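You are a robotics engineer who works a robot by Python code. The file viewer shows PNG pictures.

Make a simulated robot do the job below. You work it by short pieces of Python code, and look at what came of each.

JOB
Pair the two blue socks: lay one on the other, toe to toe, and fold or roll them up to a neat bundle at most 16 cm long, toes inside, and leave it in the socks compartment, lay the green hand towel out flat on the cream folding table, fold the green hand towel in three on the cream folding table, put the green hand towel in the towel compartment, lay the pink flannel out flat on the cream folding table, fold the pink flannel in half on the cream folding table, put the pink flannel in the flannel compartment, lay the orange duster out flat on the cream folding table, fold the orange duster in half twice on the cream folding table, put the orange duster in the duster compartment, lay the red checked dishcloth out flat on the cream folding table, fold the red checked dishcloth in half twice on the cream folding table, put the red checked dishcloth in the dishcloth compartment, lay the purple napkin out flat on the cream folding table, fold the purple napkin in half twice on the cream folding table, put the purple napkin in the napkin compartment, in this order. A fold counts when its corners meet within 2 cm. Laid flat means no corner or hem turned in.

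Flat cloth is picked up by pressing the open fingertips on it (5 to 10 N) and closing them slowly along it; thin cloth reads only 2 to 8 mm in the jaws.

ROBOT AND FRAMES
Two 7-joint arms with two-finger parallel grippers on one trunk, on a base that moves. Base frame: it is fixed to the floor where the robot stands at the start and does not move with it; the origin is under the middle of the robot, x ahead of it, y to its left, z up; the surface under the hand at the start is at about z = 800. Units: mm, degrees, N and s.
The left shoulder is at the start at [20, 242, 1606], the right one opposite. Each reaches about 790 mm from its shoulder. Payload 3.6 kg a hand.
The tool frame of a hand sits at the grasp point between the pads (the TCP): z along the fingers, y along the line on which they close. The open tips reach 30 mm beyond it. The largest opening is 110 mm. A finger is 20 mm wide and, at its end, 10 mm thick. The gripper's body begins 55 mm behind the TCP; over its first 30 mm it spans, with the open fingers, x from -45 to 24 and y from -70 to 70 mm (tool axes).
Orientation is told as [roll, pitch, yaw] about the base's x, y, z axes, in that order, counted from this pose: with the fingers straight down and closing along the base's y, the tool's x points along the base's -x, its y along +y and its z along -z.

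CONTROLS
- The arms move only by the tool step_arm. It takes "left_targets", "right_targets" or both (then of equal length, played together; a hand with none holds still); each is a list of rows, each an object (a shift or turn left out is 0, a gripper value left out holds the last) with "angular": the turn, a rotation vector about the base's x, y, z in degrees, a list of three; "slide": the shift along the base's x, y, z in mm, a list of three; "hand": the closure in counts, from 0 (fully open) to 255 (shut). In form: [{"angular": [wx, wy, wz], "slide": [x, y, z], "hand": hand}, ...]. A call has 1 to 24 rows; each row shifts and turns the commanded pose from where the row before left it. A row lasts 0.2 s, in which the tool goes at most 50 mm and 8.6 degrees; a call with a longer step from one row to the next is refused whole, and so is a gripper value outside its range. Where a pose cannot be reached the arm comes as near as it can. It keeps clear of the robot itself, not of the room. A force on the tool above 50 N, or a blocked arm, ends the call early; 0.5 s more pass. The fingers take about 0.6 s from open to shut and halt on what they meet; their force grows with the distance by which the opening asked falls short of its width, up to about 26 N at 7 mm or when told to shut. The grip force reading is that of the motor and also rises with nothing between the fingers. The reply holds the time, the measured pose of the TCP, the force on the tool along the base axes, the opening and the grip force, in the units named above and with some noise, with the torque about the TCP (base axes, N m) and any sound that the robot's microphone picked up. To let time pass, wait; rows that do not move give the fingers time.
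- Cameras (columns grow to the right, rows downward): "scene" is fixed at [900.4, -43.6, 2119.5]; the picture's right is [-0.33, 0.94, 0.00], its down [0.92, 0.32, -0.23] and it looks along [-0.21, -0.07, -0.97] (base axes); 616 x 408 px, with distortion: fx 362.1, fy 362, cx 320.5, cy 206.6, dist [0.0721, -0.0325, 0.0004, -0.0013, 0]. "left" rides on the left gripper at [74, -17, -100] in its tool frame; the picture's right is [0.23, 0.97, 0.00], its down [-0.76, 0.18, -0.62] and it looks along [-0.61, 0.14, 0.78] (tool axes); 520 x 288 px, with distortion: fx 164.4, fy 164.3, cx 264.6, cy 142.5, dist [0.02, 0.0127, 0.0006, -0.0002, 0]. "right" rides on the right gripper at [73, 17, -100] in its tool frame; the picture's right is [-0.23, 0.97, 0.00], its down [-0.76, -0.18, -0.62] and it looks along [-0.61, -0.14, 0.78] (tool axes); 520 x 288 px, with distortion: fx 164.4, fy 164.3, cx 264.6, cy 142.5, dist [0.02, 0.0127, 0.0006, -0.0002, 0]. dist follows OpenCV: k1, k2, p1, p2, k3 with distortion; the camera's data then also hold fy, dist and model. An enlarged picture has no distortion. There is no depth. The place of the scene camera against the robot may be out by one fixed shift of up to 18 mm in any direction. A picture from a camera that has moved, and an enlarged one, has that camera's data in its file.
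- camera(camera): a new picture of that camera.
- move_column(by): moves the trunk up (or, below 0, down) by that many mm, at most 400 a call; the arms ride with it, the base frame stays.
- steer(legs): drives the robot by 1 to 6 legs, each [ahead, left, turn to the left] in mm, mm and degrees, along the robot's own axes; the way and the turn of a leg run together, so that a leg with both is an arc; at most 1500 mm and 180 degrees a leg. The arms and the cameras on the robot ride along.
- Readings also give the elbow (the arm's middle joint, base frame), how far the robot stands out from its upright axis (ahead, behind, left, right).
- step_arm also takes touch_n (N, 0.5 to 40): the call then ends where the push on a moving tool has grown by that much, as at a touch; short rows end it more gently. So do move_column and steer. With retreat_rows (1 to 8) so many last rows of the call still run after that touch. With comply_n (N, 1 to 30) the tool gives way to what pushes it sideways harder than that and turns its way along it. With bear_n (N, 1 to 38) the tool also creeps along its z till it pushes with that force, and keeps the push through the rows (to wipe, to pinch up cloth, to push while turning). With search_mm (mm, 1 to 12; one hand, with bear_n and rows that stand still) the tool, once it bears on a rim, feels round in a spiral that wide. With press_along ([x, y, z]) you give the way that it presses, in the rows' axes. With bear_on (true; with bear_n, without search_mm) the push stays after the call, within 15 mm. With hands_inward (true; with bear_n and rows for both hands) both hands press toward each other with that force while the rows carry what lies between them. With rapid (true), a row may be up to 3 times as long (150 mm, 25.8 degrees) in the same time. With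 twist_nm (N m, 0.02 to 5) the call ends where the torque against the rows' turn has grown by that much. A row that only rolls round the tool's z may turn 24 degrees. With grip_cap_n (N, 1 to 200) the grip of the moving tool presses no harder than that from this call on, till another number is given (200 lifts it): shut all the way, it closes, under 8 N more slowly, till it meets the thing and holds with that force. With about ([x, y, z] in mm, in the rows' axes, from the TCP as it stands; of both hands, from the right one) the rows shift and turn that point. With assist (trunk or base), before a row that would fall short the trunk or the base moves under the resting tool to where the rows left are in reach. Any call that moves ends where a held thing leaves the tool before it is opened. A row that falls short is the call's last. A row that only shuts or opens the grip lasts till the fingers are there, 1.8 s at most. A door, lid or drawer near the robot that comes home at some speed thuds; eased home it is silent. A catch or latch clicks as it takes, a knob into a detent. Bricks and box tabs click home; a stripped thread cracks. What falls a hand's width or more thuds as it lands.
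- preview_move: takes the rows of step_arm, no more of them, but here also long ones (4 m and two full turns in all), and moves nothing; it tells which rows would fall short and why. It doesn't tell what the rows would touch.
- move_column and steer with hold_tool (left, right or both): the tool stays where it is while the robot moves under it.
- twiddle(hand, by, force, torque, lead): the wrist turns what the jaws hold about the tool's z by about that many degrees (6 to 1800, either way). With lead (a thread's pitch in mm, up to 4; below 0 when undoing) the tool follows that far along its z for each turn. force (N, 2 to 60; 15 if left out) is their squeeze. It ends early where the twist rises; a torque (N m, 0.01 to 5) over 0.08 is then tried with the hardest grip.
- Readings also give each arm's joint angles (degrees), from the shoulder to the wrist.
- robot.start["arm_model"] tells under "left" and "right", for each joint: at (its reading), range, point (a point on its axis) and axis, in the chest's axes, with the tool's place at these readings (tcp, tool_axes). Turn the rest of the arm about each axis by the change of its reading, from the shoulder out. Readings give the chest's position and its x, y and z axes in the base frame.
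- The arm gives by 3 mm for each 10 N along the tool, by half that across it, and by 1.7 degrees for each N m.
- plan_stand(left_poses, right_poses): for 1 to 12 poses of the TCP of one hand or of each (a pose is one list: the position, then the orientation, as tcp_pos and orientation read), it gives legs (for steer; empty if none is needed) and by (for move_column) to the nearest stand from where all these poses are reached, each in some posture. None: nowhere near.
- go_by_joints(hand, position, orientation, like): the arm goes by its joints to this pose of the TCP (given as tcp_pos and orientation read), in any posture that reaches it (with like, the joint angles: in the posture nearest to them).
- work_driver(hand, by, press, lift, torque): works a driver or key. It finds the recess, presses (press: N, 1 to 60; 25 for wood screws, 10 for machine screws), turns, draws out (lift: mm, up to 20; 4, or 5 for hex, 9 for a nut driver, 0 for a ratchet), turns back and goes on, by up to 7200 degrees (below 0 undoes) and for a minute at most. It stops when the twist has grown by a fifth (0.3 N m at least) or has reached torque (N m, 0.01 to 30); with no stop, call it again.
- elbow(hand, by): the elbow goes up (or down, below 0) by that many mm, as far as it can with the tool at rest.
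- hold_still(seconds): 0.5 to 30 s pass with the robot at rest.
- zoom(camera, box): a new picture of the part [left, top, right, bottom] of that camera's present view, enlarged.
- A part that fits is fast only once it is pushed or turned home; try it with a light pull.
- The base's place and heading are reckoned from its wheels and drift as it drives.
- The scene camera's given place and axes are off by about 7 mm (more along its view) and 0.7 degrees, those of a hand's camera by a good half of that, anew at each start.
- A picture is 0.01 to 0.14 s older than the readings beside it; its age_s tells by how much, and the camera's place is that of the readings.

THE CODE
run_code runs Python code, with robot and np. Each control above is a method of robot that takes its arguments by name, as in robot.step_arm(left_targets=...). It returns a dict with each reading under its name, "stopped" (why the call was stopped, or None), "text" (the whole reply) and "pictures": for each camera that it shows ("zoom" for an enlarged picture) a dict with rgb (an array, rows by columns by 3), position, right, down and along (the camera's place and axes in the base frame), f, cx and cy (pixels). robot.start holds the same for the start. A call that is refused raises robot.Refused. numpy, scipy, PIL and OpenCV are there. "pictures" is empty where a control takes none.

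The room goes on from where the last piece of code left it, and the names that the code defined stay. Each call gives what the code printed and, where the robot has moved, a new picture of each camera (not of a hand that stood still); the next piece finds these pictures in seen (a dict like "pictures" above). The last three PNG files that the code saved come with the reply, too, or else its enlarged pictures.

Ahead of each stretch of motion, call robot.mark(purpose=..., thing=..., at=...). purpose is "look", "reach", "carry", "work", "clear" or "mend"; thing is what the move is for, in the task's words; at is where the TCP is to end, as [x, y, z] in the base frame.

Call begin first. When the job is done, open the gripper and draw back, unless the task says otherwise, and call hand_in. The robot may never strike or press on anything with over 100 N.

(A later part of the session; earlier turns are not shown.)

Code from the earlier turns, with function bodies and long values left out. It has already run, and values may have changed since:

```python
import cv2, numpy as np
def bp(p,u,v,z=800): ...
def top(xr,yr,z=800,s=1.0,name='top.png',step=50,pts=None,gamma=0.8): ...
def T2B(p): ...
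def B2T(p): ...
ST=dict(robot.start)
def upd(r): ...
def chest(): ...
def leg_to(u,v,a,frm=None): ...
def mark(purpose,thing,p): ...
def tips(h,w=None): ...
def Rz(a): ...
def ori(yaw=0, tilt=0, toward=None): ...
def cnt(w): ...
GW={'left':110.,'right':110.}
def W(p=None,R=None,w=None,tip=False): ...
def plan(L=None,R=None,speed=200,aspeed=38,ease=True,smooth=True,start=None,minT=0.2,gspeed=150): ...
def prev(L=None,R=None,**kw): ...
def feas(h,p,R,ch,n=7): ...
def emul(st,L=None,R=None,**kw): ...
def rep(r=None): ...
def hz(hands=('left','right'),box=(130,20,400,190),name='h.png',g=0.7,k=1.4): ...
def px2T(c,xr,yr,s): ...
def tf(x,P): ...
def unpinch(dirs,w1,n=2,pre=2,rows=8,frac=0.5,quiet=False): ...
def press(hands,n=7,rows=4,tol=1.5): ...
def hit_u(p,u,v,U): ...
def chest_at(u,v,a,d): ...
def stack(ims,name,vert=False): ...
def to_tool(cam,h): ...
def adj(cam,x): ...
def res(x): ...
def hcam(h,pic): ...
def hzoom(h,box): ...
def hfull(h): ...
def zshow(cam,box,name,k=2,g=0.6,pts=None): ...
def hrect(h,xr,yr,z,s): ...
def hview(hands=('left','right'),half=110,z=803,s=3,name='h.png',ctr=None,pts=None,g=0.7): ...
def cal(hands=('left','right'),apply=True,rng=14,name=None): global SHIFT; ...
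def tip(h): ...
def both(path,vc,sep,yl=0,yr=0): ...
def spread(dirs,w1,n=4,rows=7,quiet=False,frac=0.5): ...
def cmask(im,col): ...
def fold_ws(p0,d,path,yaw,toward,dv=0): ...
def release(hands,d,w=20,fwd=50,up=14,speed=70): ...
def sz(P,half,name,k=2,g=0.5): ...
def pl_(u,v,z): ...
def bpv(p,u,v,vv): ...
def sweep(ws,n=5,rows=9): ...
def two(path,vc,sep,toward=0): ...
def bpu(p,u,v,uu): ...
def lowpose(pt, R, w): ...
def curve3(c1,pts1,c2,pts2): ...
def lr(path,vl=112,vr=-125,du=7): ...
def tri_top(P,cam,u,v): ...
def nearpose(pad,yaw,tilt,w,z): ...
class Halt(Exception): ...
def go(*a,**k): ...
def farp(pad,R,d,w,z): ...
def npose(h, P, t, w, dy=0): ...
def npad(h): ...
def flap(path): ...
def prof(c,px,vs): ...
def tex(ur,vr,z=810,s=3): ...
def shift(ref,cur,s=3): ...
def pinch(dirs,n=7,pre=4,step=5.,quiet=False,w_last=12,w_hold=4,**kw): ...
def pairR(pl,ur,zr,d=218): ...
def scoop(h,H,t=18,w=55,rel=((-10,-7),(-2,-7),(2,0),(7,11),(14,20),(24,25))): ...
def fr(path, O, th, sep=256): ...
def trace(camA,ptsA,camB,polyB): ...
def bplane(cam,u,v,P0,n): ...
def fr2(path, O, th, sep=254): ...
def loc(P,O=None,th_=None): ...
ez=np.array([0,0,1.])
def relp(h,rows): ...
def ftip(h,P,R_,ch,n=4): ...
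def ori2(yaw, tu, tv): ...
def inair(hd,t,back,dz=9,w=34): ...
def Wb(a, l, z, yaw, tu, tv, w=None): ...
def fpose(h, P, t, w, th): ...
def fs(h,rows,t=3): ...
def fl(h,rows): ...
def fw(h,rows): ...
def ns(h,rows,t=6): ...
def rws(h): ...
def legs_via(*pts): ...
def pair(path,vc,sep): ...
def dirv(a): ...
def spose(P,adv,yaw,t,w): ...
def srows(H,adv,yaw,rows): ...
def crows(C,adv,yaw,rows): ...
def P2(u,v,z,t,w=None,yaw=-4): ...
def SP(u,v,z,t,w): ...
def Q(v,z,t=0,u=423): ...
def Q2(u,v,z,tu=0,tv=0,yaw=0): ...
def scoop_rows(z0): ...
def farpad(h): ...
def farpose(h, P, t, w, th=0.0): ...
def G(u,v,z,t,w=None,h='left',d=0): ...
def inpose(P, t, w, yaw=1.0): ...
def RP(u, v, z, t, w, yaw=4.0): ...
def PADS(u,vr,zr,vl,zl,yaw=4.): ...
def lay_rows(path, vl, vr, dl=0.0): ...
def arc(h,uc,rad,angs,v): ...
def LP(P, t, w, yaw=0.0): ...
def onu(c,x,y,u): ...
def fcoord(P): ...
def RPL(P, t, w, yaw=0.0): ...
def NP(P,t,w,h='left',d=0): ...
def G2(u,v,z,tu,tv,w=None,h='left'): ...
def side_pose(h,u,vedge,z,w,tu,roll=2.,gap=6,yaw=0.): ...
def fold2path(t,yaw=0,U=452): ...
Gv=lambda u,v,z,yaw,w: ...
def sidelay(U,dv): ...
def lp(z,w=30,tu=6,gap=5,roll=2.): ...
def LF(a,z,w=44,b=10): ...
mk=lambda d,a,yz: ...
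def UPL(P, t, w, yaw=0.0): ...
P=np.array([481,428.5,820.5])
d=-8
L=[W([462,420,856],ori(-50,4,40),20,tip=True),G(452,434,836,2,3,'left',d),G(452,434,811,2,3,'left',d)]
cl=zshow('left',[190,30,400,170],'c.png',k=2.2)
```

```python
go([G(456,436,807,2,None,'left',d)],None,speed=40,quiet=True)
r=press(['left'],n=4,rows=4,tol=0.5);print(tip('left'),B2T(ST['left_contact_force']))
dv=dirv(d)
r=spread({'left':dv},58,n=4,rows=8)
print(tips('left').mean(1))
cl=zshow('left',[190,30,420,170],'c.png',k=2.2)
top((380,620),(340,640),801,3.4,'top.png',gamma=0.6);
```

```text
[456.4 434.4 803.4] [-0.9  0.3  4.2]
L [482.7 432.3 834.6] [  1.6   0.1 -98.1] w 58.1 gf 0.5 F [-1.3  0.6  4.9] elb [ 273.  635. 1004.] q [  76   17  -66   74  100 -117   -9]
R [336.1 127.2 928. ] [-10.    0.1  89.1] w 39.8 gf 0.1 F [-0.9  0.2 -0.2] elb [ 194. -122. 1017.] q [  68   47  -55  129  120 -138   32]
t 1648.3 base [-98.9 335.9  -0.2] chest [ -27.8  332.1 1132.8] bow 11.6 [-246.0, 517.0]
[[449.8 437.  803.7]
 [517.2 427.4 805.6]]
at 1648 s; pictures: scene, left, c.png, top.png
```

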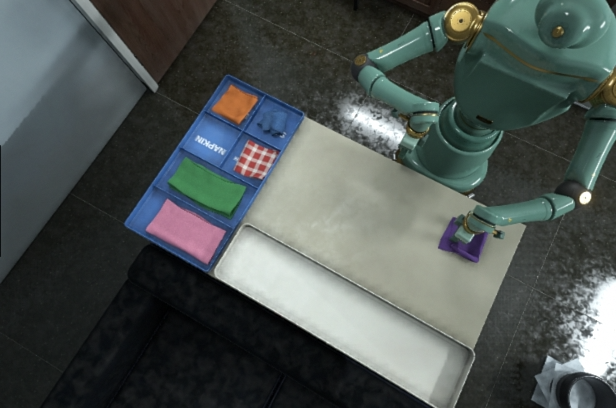

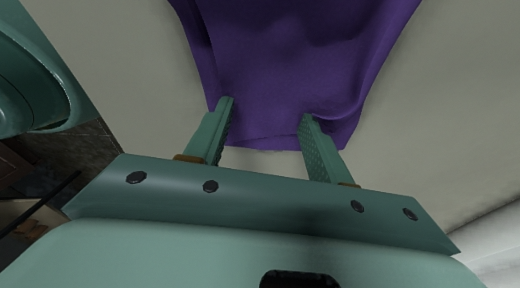

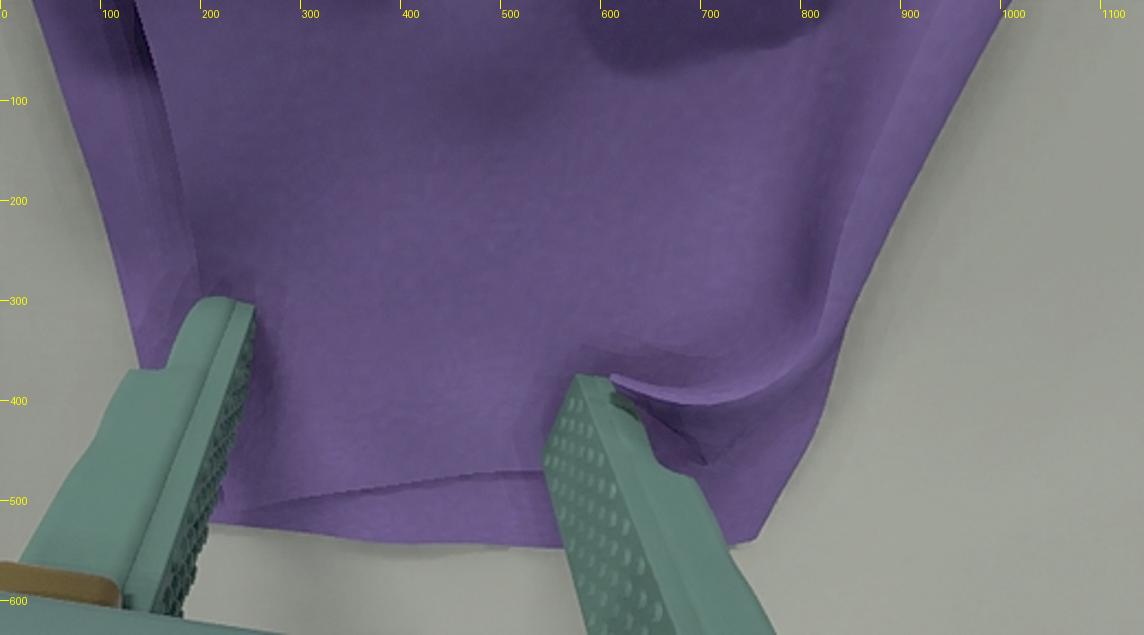

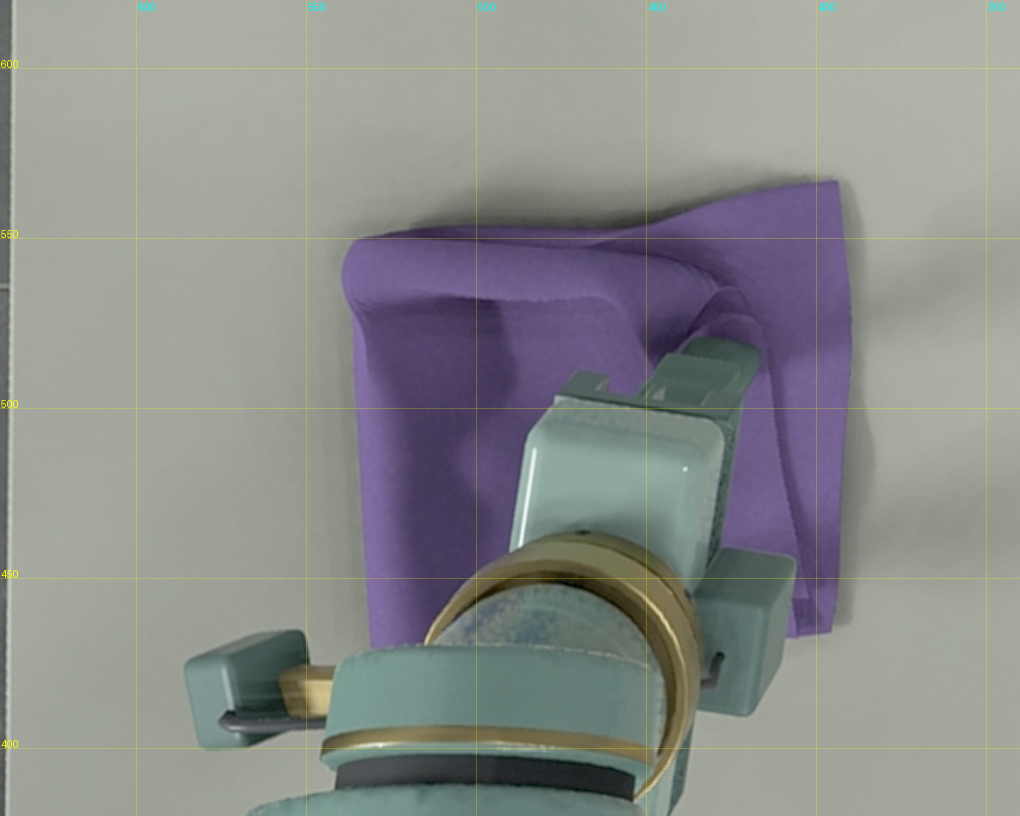

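```python
r=spread({'left':dirv(d)},104,n=4,rows=8)
print(tips('left').mean(1))
cl=zshow('left',[170,20,440,180],'c.png',k=2.2)
top((380,620),(340,640),801,3.4,'top.png',gamma=0.6);
```

```text
L [503.8 429.  834.4] [  1.4  -0.2 -98.2] w 101.8 gf 0.4 F [-1.4 -0.5  3.6] elb [ 280.  617. 1011.] q [  77   13  -65   65   98 -116  -14]
R [335.9 127.  928. ] [-10.    0.1  89.1] w 39.8 gf 0.0 F [-0.6 -0.7  1. ] elb [ 194. -120. 1018.] q [  68   47  -55  129  120 -138   32]
t 1650.7 base [-98.9 335.9  -0.3] chest [ -28.3  330.7 1134. ] bow 11.6 [-246.0, 517.0]
[[449.2 436.7 803. ]
 [559.8 420.8 805.8]]
at 1651 s; pictures: scene, left, c.png, top.png
```

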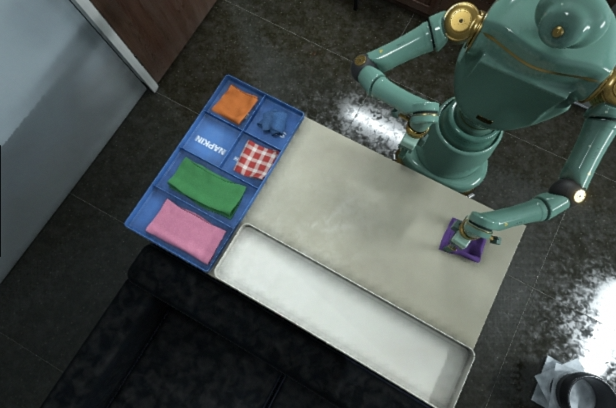

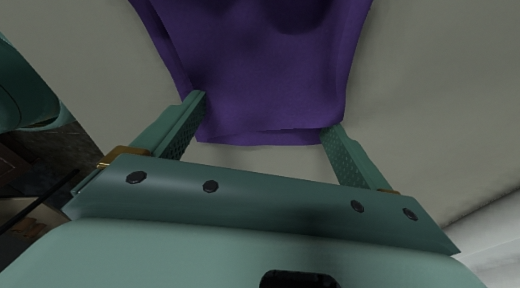

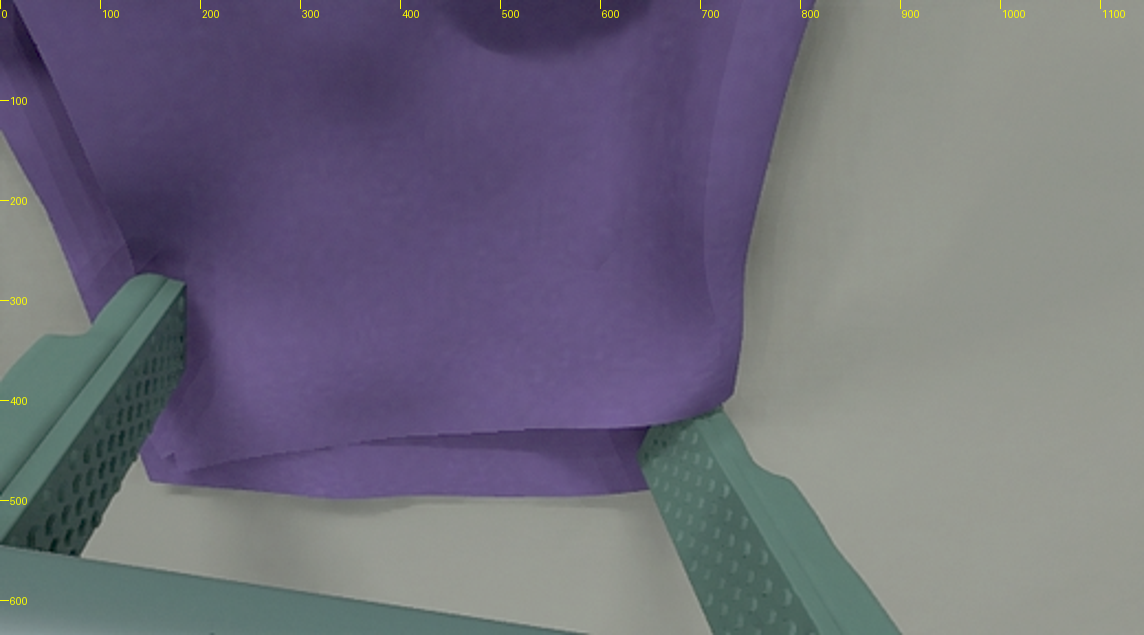

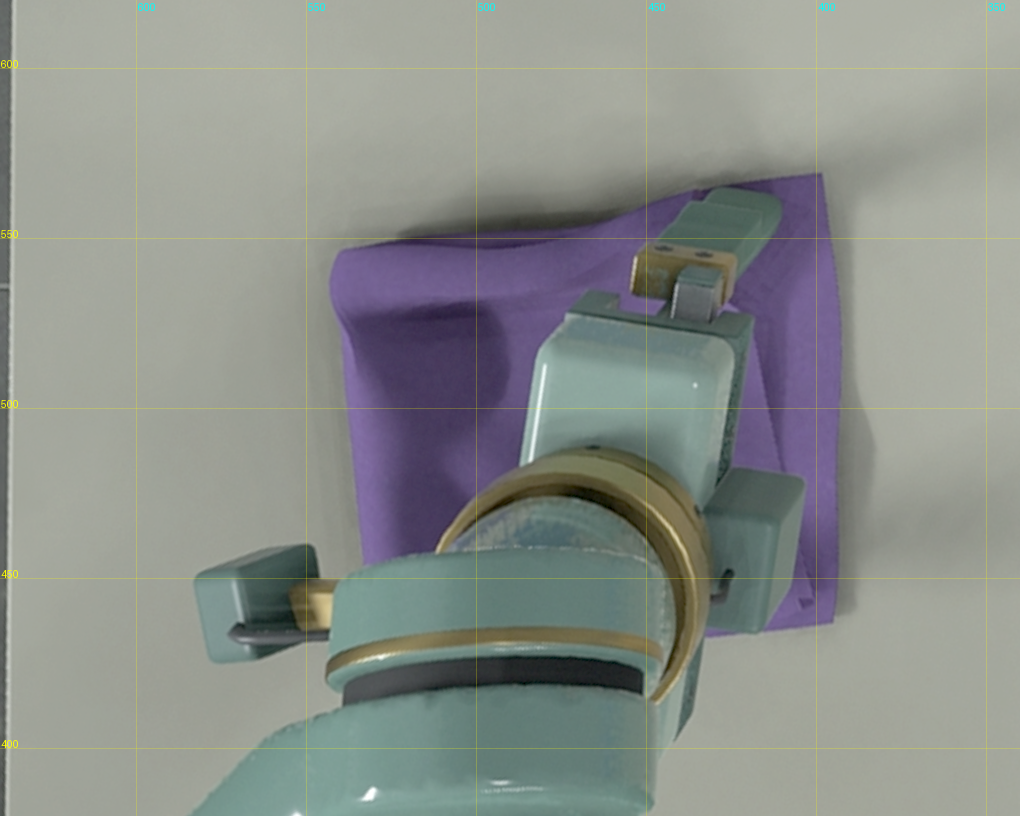

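```python
p=tip('left')
L=[G(p[0],p[1]-1,820,1.5,None,'left',d),G(p[0]-8,p[1]-12,862,2,96,'left',d)]
mark('clear','purple napkin',L[-1][0])
go(L,None,speed=[50,100])
cl=zshow('left',[170,20,400,170],'c.png',k=2.2)
top((380,620),(340,640),801,3.4,'top.png',gamma=0.6);
```

```text
L [496.9 416.8 891.5] [  2.3   0.3 -97.7] w 96.2 gf 0.0 F [-1.2 -0.5  0.1] elb [ 289.  621. 1040.] q [  83   14  -66   71  107 -123   -4]
R [336.3 127.2 927.9] [-10.    0.1  89.1] w 39.8 gf 0.0 F [ 0.5 -0.1 -0.6] elb [ 192. -122. 1019.] q [  68   47  -55  129  120 -138   32]
t 1652.3 base [-98.9 335.9  -0.2] chest [ -27.9  330.9 1133.9] bow 11.6 [-246.0, 517.0]
at 1652 s; pictures: scene, left, c.png, top.png
```

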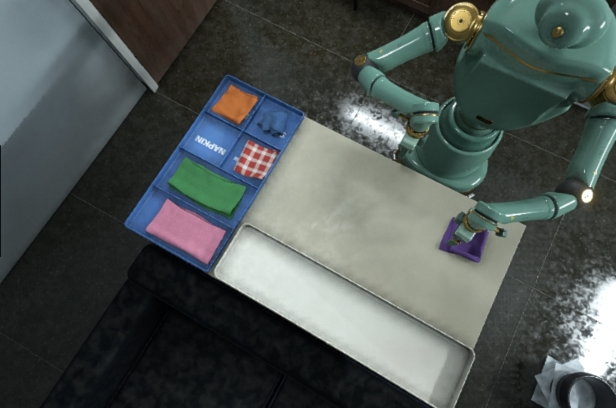

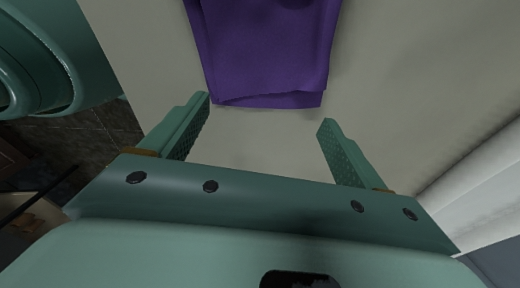

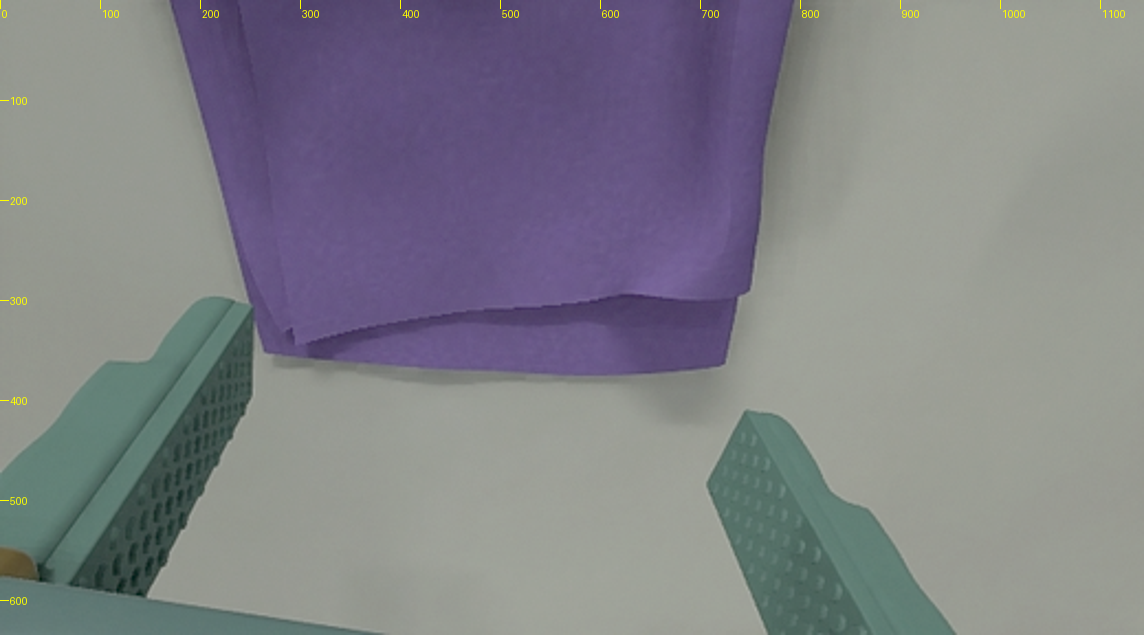

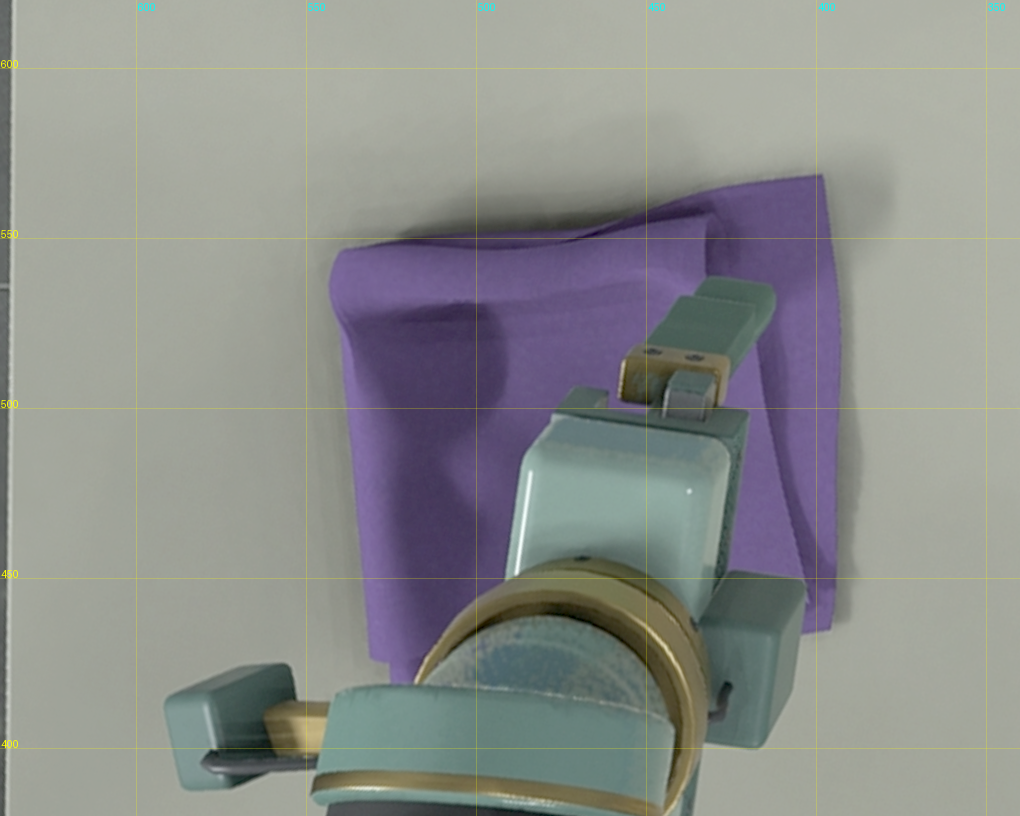

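```python
print(cl['position'])
print('top spine corner',tri_top([557,432,801],cl,750,290),'bottom',tri_top([569,398,801],cl,725,364))
print('near bottom',tri_top([435,396,801],cl,265,352),'near top',tri_top([443,402,801],cl,298,344))
c2=zshow('left',[280,40,350,115],'c.png',k=2,g=0.5)
cs=sz([545,470,815],14,'a.png',g=0.6)
c3=zshow('left',[150,0,400,120],'b.png',k=2,g=0.5)
```

```text
[483.7 490.1 986.3]
top spine corner (array([561.8, 429.7, 815.1]), 1.7) bottom (array([569.5, 400.5, 797. ]), 2.2)
near bottom (array([435.6, 396.6, 798.7]), 1.3) near top (array([445.5, 401.7, 803.2]), 1.7)
at 1652 s; pictures: c.png, a.png, b.png
```

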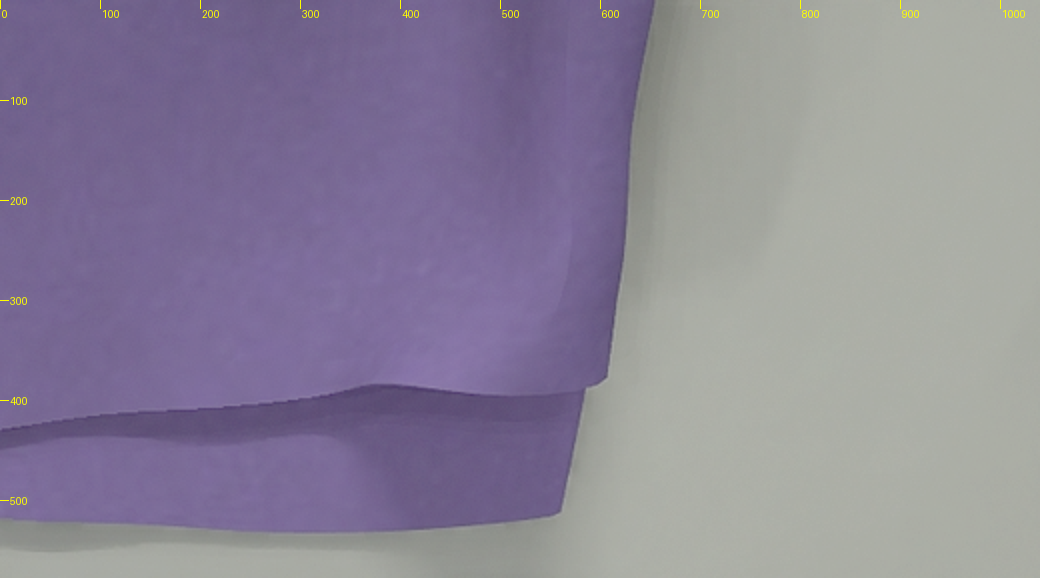

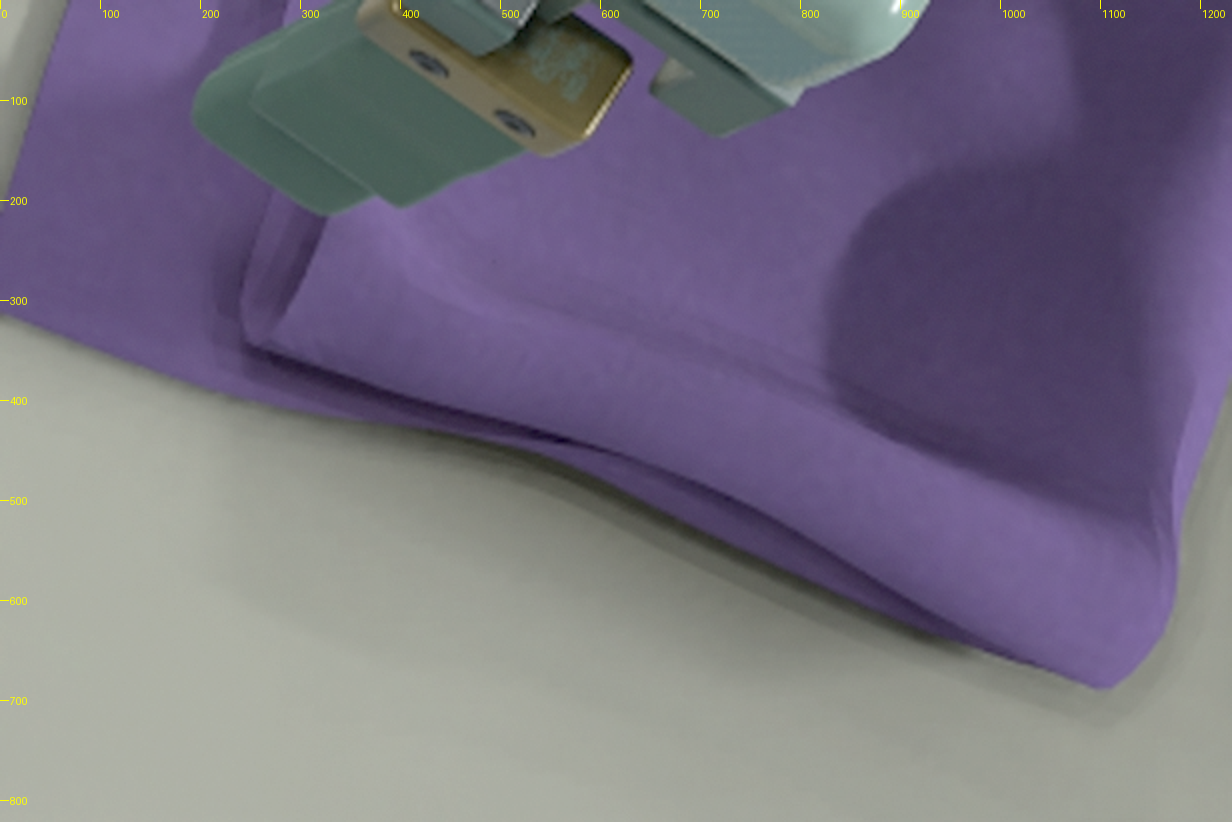

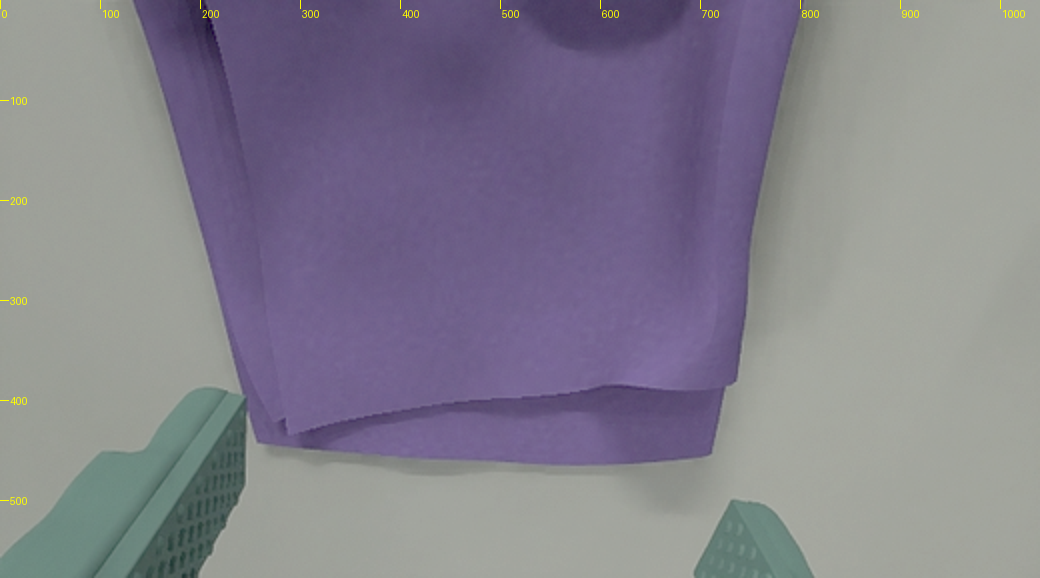

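```python
d=3
L=[G(535,438,848,0,50,'left',d),G(551,444,828,0,38,'left',d),G(551,444,812,0,38,'left',d)]
print(prev(L+[G(551,410,820,0,3,'left',d)],None)[1][:200])
mark('mend','purple napkin',L[-1][0])
go(L,None,speed=[120,90,50])
print(tips('left').mean(1))
cl=zshow('left',[200,50,360,160],'c.png',k=2.2)
cs=sz([550,450,815],14,'a.png',g=0.6)
```

```text
every row is in reach
L [551.8 443.8 841.1] [  0.1  -0.4 -87.4] w 38.4 gf 0.0 F [ 0.3 -0.2  0.9] elb [ 291.  576. 1038.] q [  83    6  -64   42   96 -111  -19]
R [336.4 127.1 927.8] [-10.    0.1  89.1] w 39.8 gf 0.1 F [-0.7 -0.4 -0.4] elb [ 192. -122. 1019.] q [  68   47  -55  129  120 -138   32]
t 1653.9 base [-98.9 335.9  -0.2] chest [ -27.8  330.8 1133.9] bow 11.6 [-246.0, 517.0]
[[527.6 442.4 811.1]
 [576.  444.6 811.1]]
at 1654 s; pictures: scene, left, c.png, a.png
```

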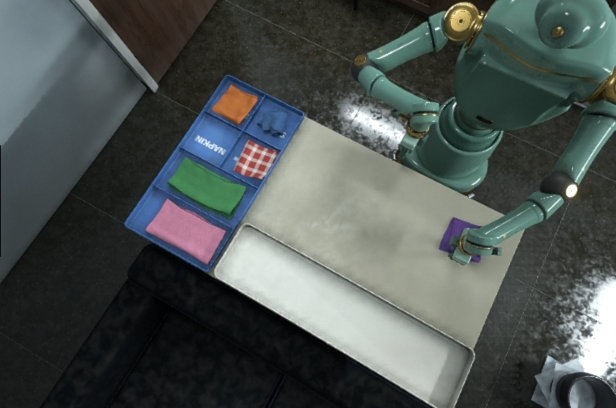

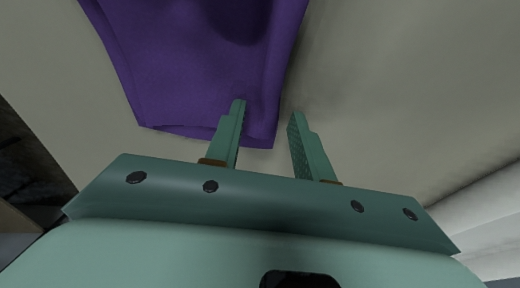

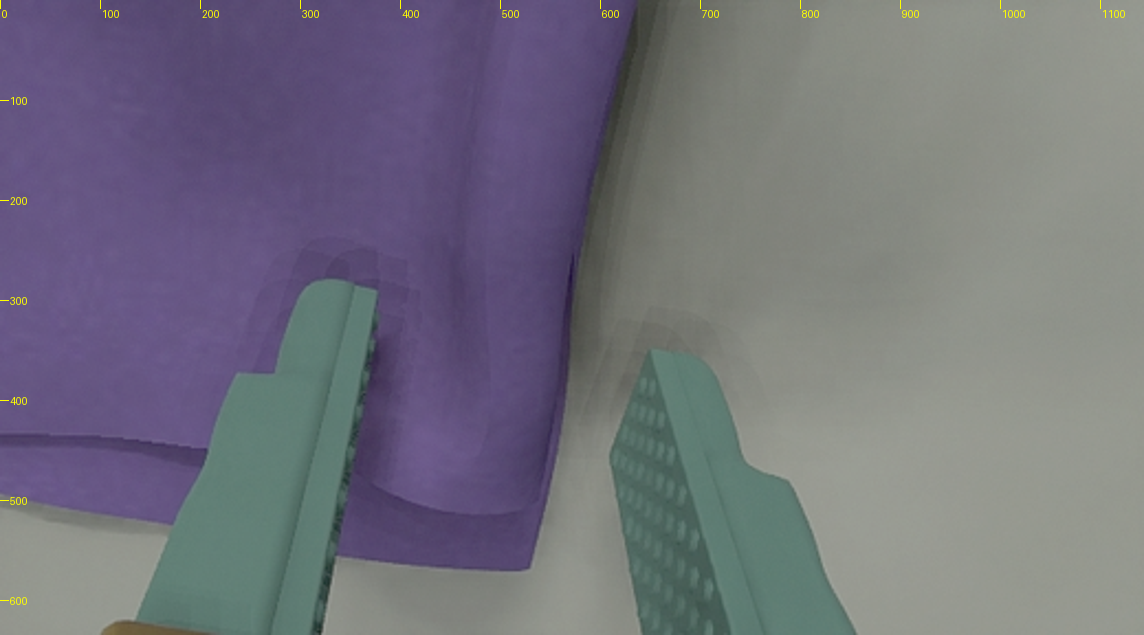

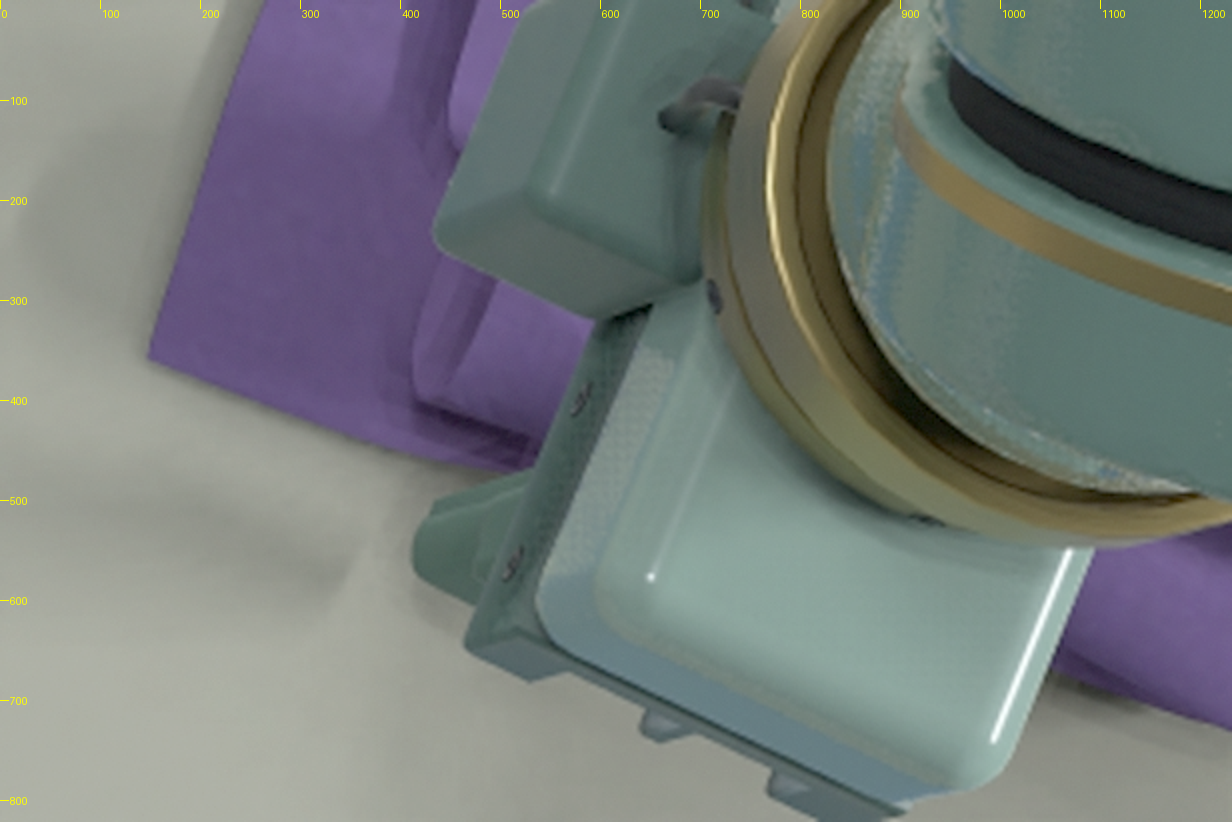

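```python
go([G(547,444,811,0,14,'left',d)],None,speed=30,gspeed=35,quiet=True)
print(tips('left').mean(1))
c1=zshow('left',[200,50,360,160],'b.png',k=2.2)
```

```text
[[532.7 442.9 812. ]
 [557.  444.2 812. ]]
at 1655 s; pictures: scene, left, b.png
```

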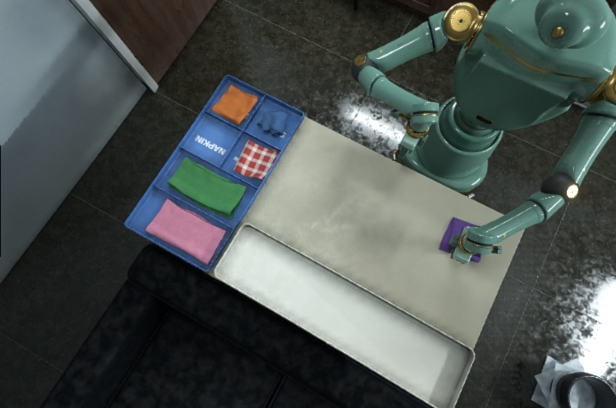

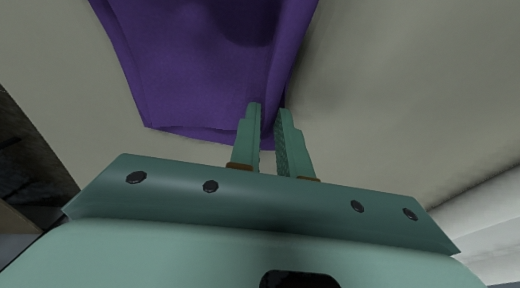

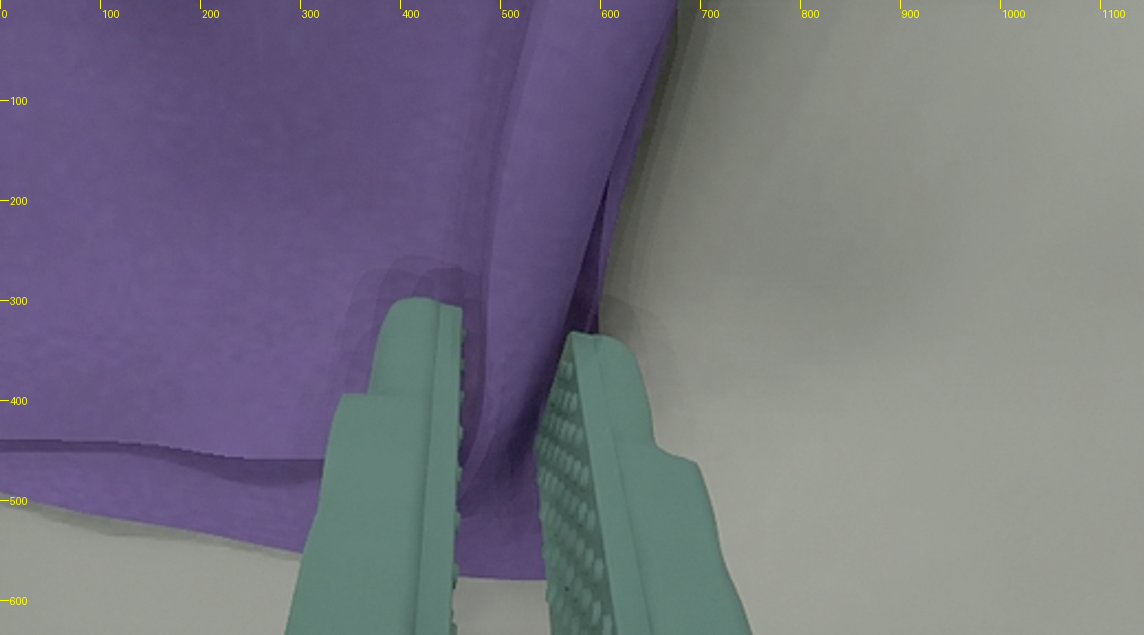

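```python
s=[float(x) for x in T2B(np.array([0,0,-0.8]))]
r=upd(robot.step_arm(left_targets=[{'hand':cnt(9),'slide':s},{'hand':cnt(4),'slide':s},{'hand':255},{'hand':255}]));GW['left']=0;rep(r)
c1=zshow('left',[200,50,360,160],'b.png',k=2.2)
```

```text
L [545.4 445.6 840.5] [ -0.    0.4 -86.9] w 2.1 gf 25.5 F [-0.2  0.2  0.2] elb [ 291.  580. 1034.] q [  82    7  -64   45   96 -112  -16]
R [336.3 127.1 927.9] [-10.    0.1  89.1] w 39.8 gf 0.1 F [ 0.  -0.3 -0.4] elb [ 192. -122. 1019.] q [  68   47  -55  129  120 -138   32]
t 1656.8 base [-98.9 335.9  -0.3] chest [ -27.9  330.9 1133.9] bow 11.6 [-246.0, 517.0]
at 1657 s; pictures: scene, left, b.png
```

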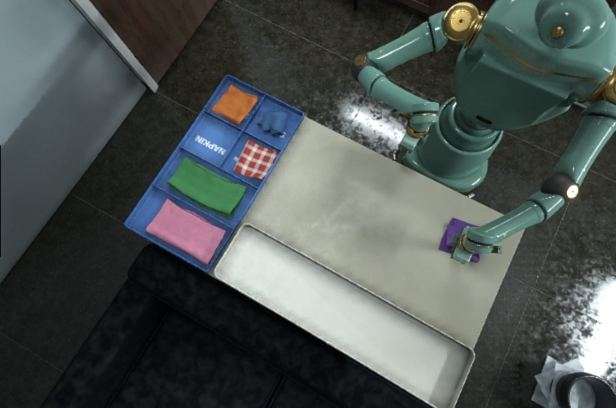

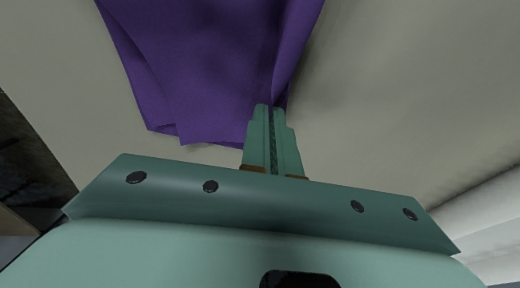

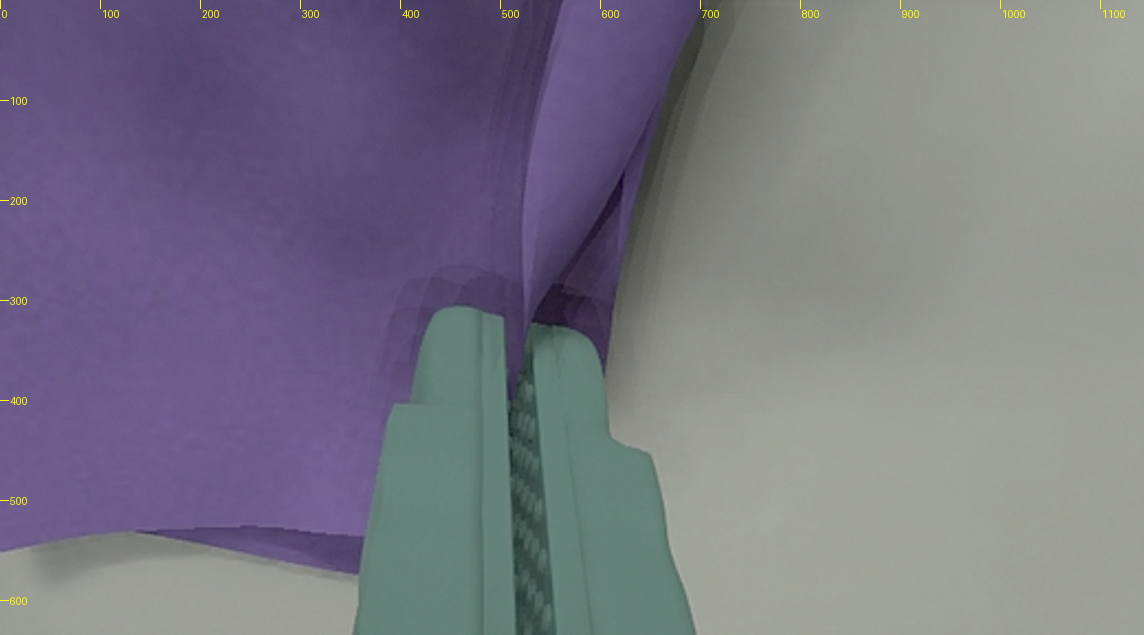

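```python
cl=zshow('left',[100,40,330,170],'c.png',k=2.2)
top((380,620),(340,640),801,3.4,'top.png',gamma=0.6)
cs=sz([500,420,810],18,'a.png',g=0.6)
```

```text
at 1657 s; pictures: c.png, top.png, a.png
```

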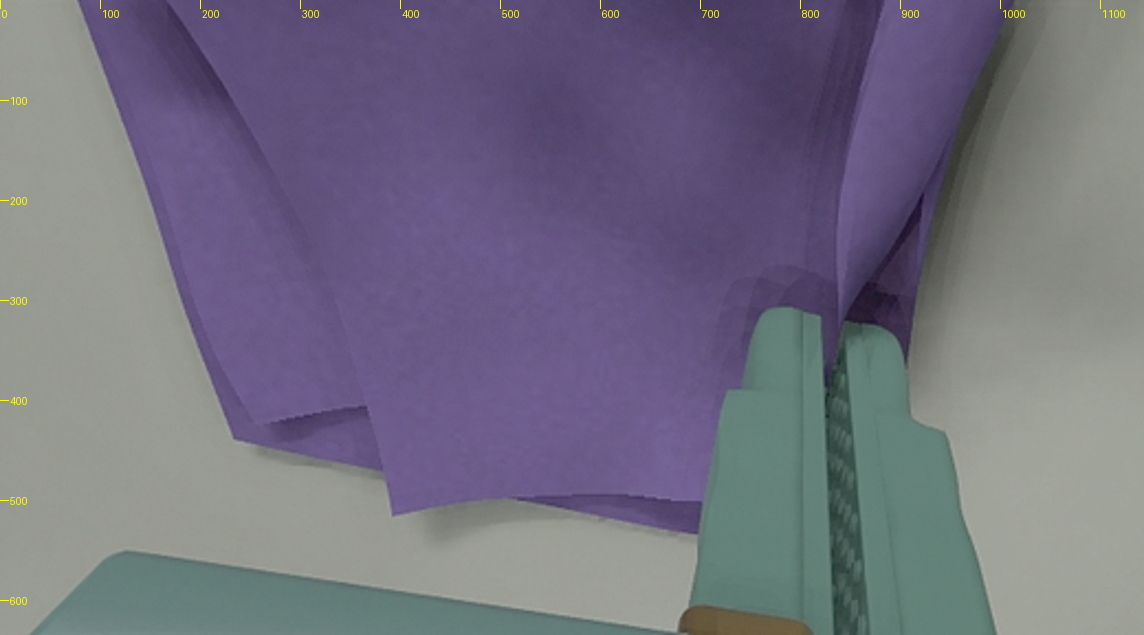

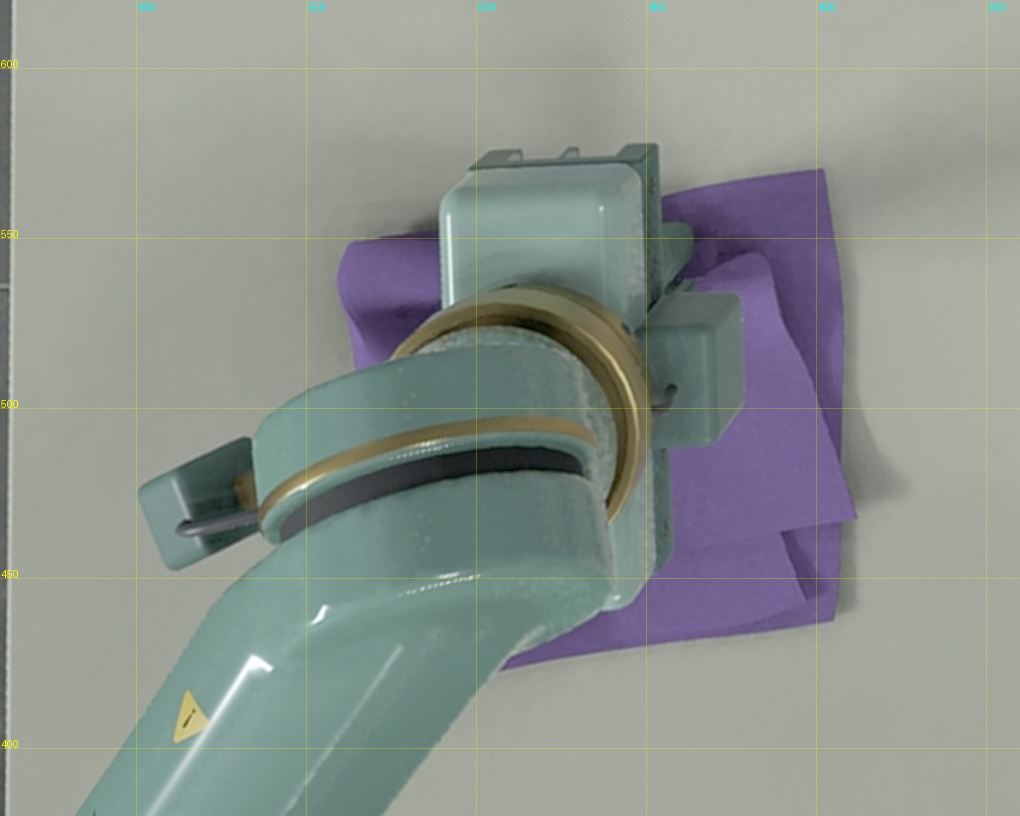

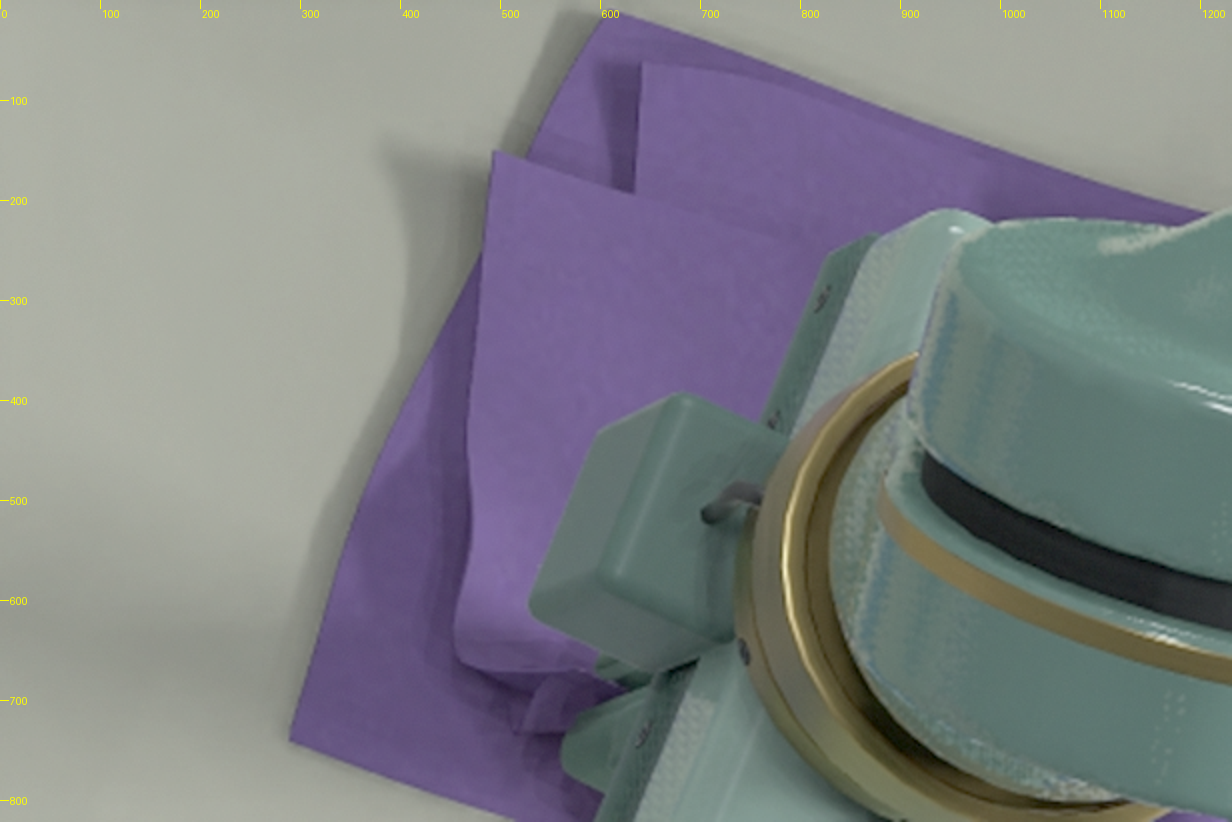

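```python
mark('mend','purple napkin',[544,422,846])
go([G(544.5,434,816,0,None,'left',d),G(544,422,816,0,None,'left',d)],None,speed=25)
cl=zshow('left',[100,40,330,170],'c.png',k=2.2)
top((380,620),(340,640),801,3.4,'top.png',gamma=0.6);
```

```text
L [545.  420.9 845.2] [  0.3   0.  -87. ] w 2.1 gf 25.9 F [0.1 0.4 0. ] elb [ 293.  567. 1042.] q [  83    3  -64   43   96 -112  -16]
R [336.3 127.  927.8] [-10.    0.1  89.1] w 39.8 gf 0.1 F [ 0.4 -0.4  1. ] elb [ 192. -122. 1019.] q [  68   47  -55  129  120 -138   32]
t 1658.3 base [-98.9 335.9  -0.2] chest [ -27.9  330.8 1133.9] bow 11.6 [-246.0, 517.0]
at 1658 s; pictures: scene, left, c.png, top.png
```

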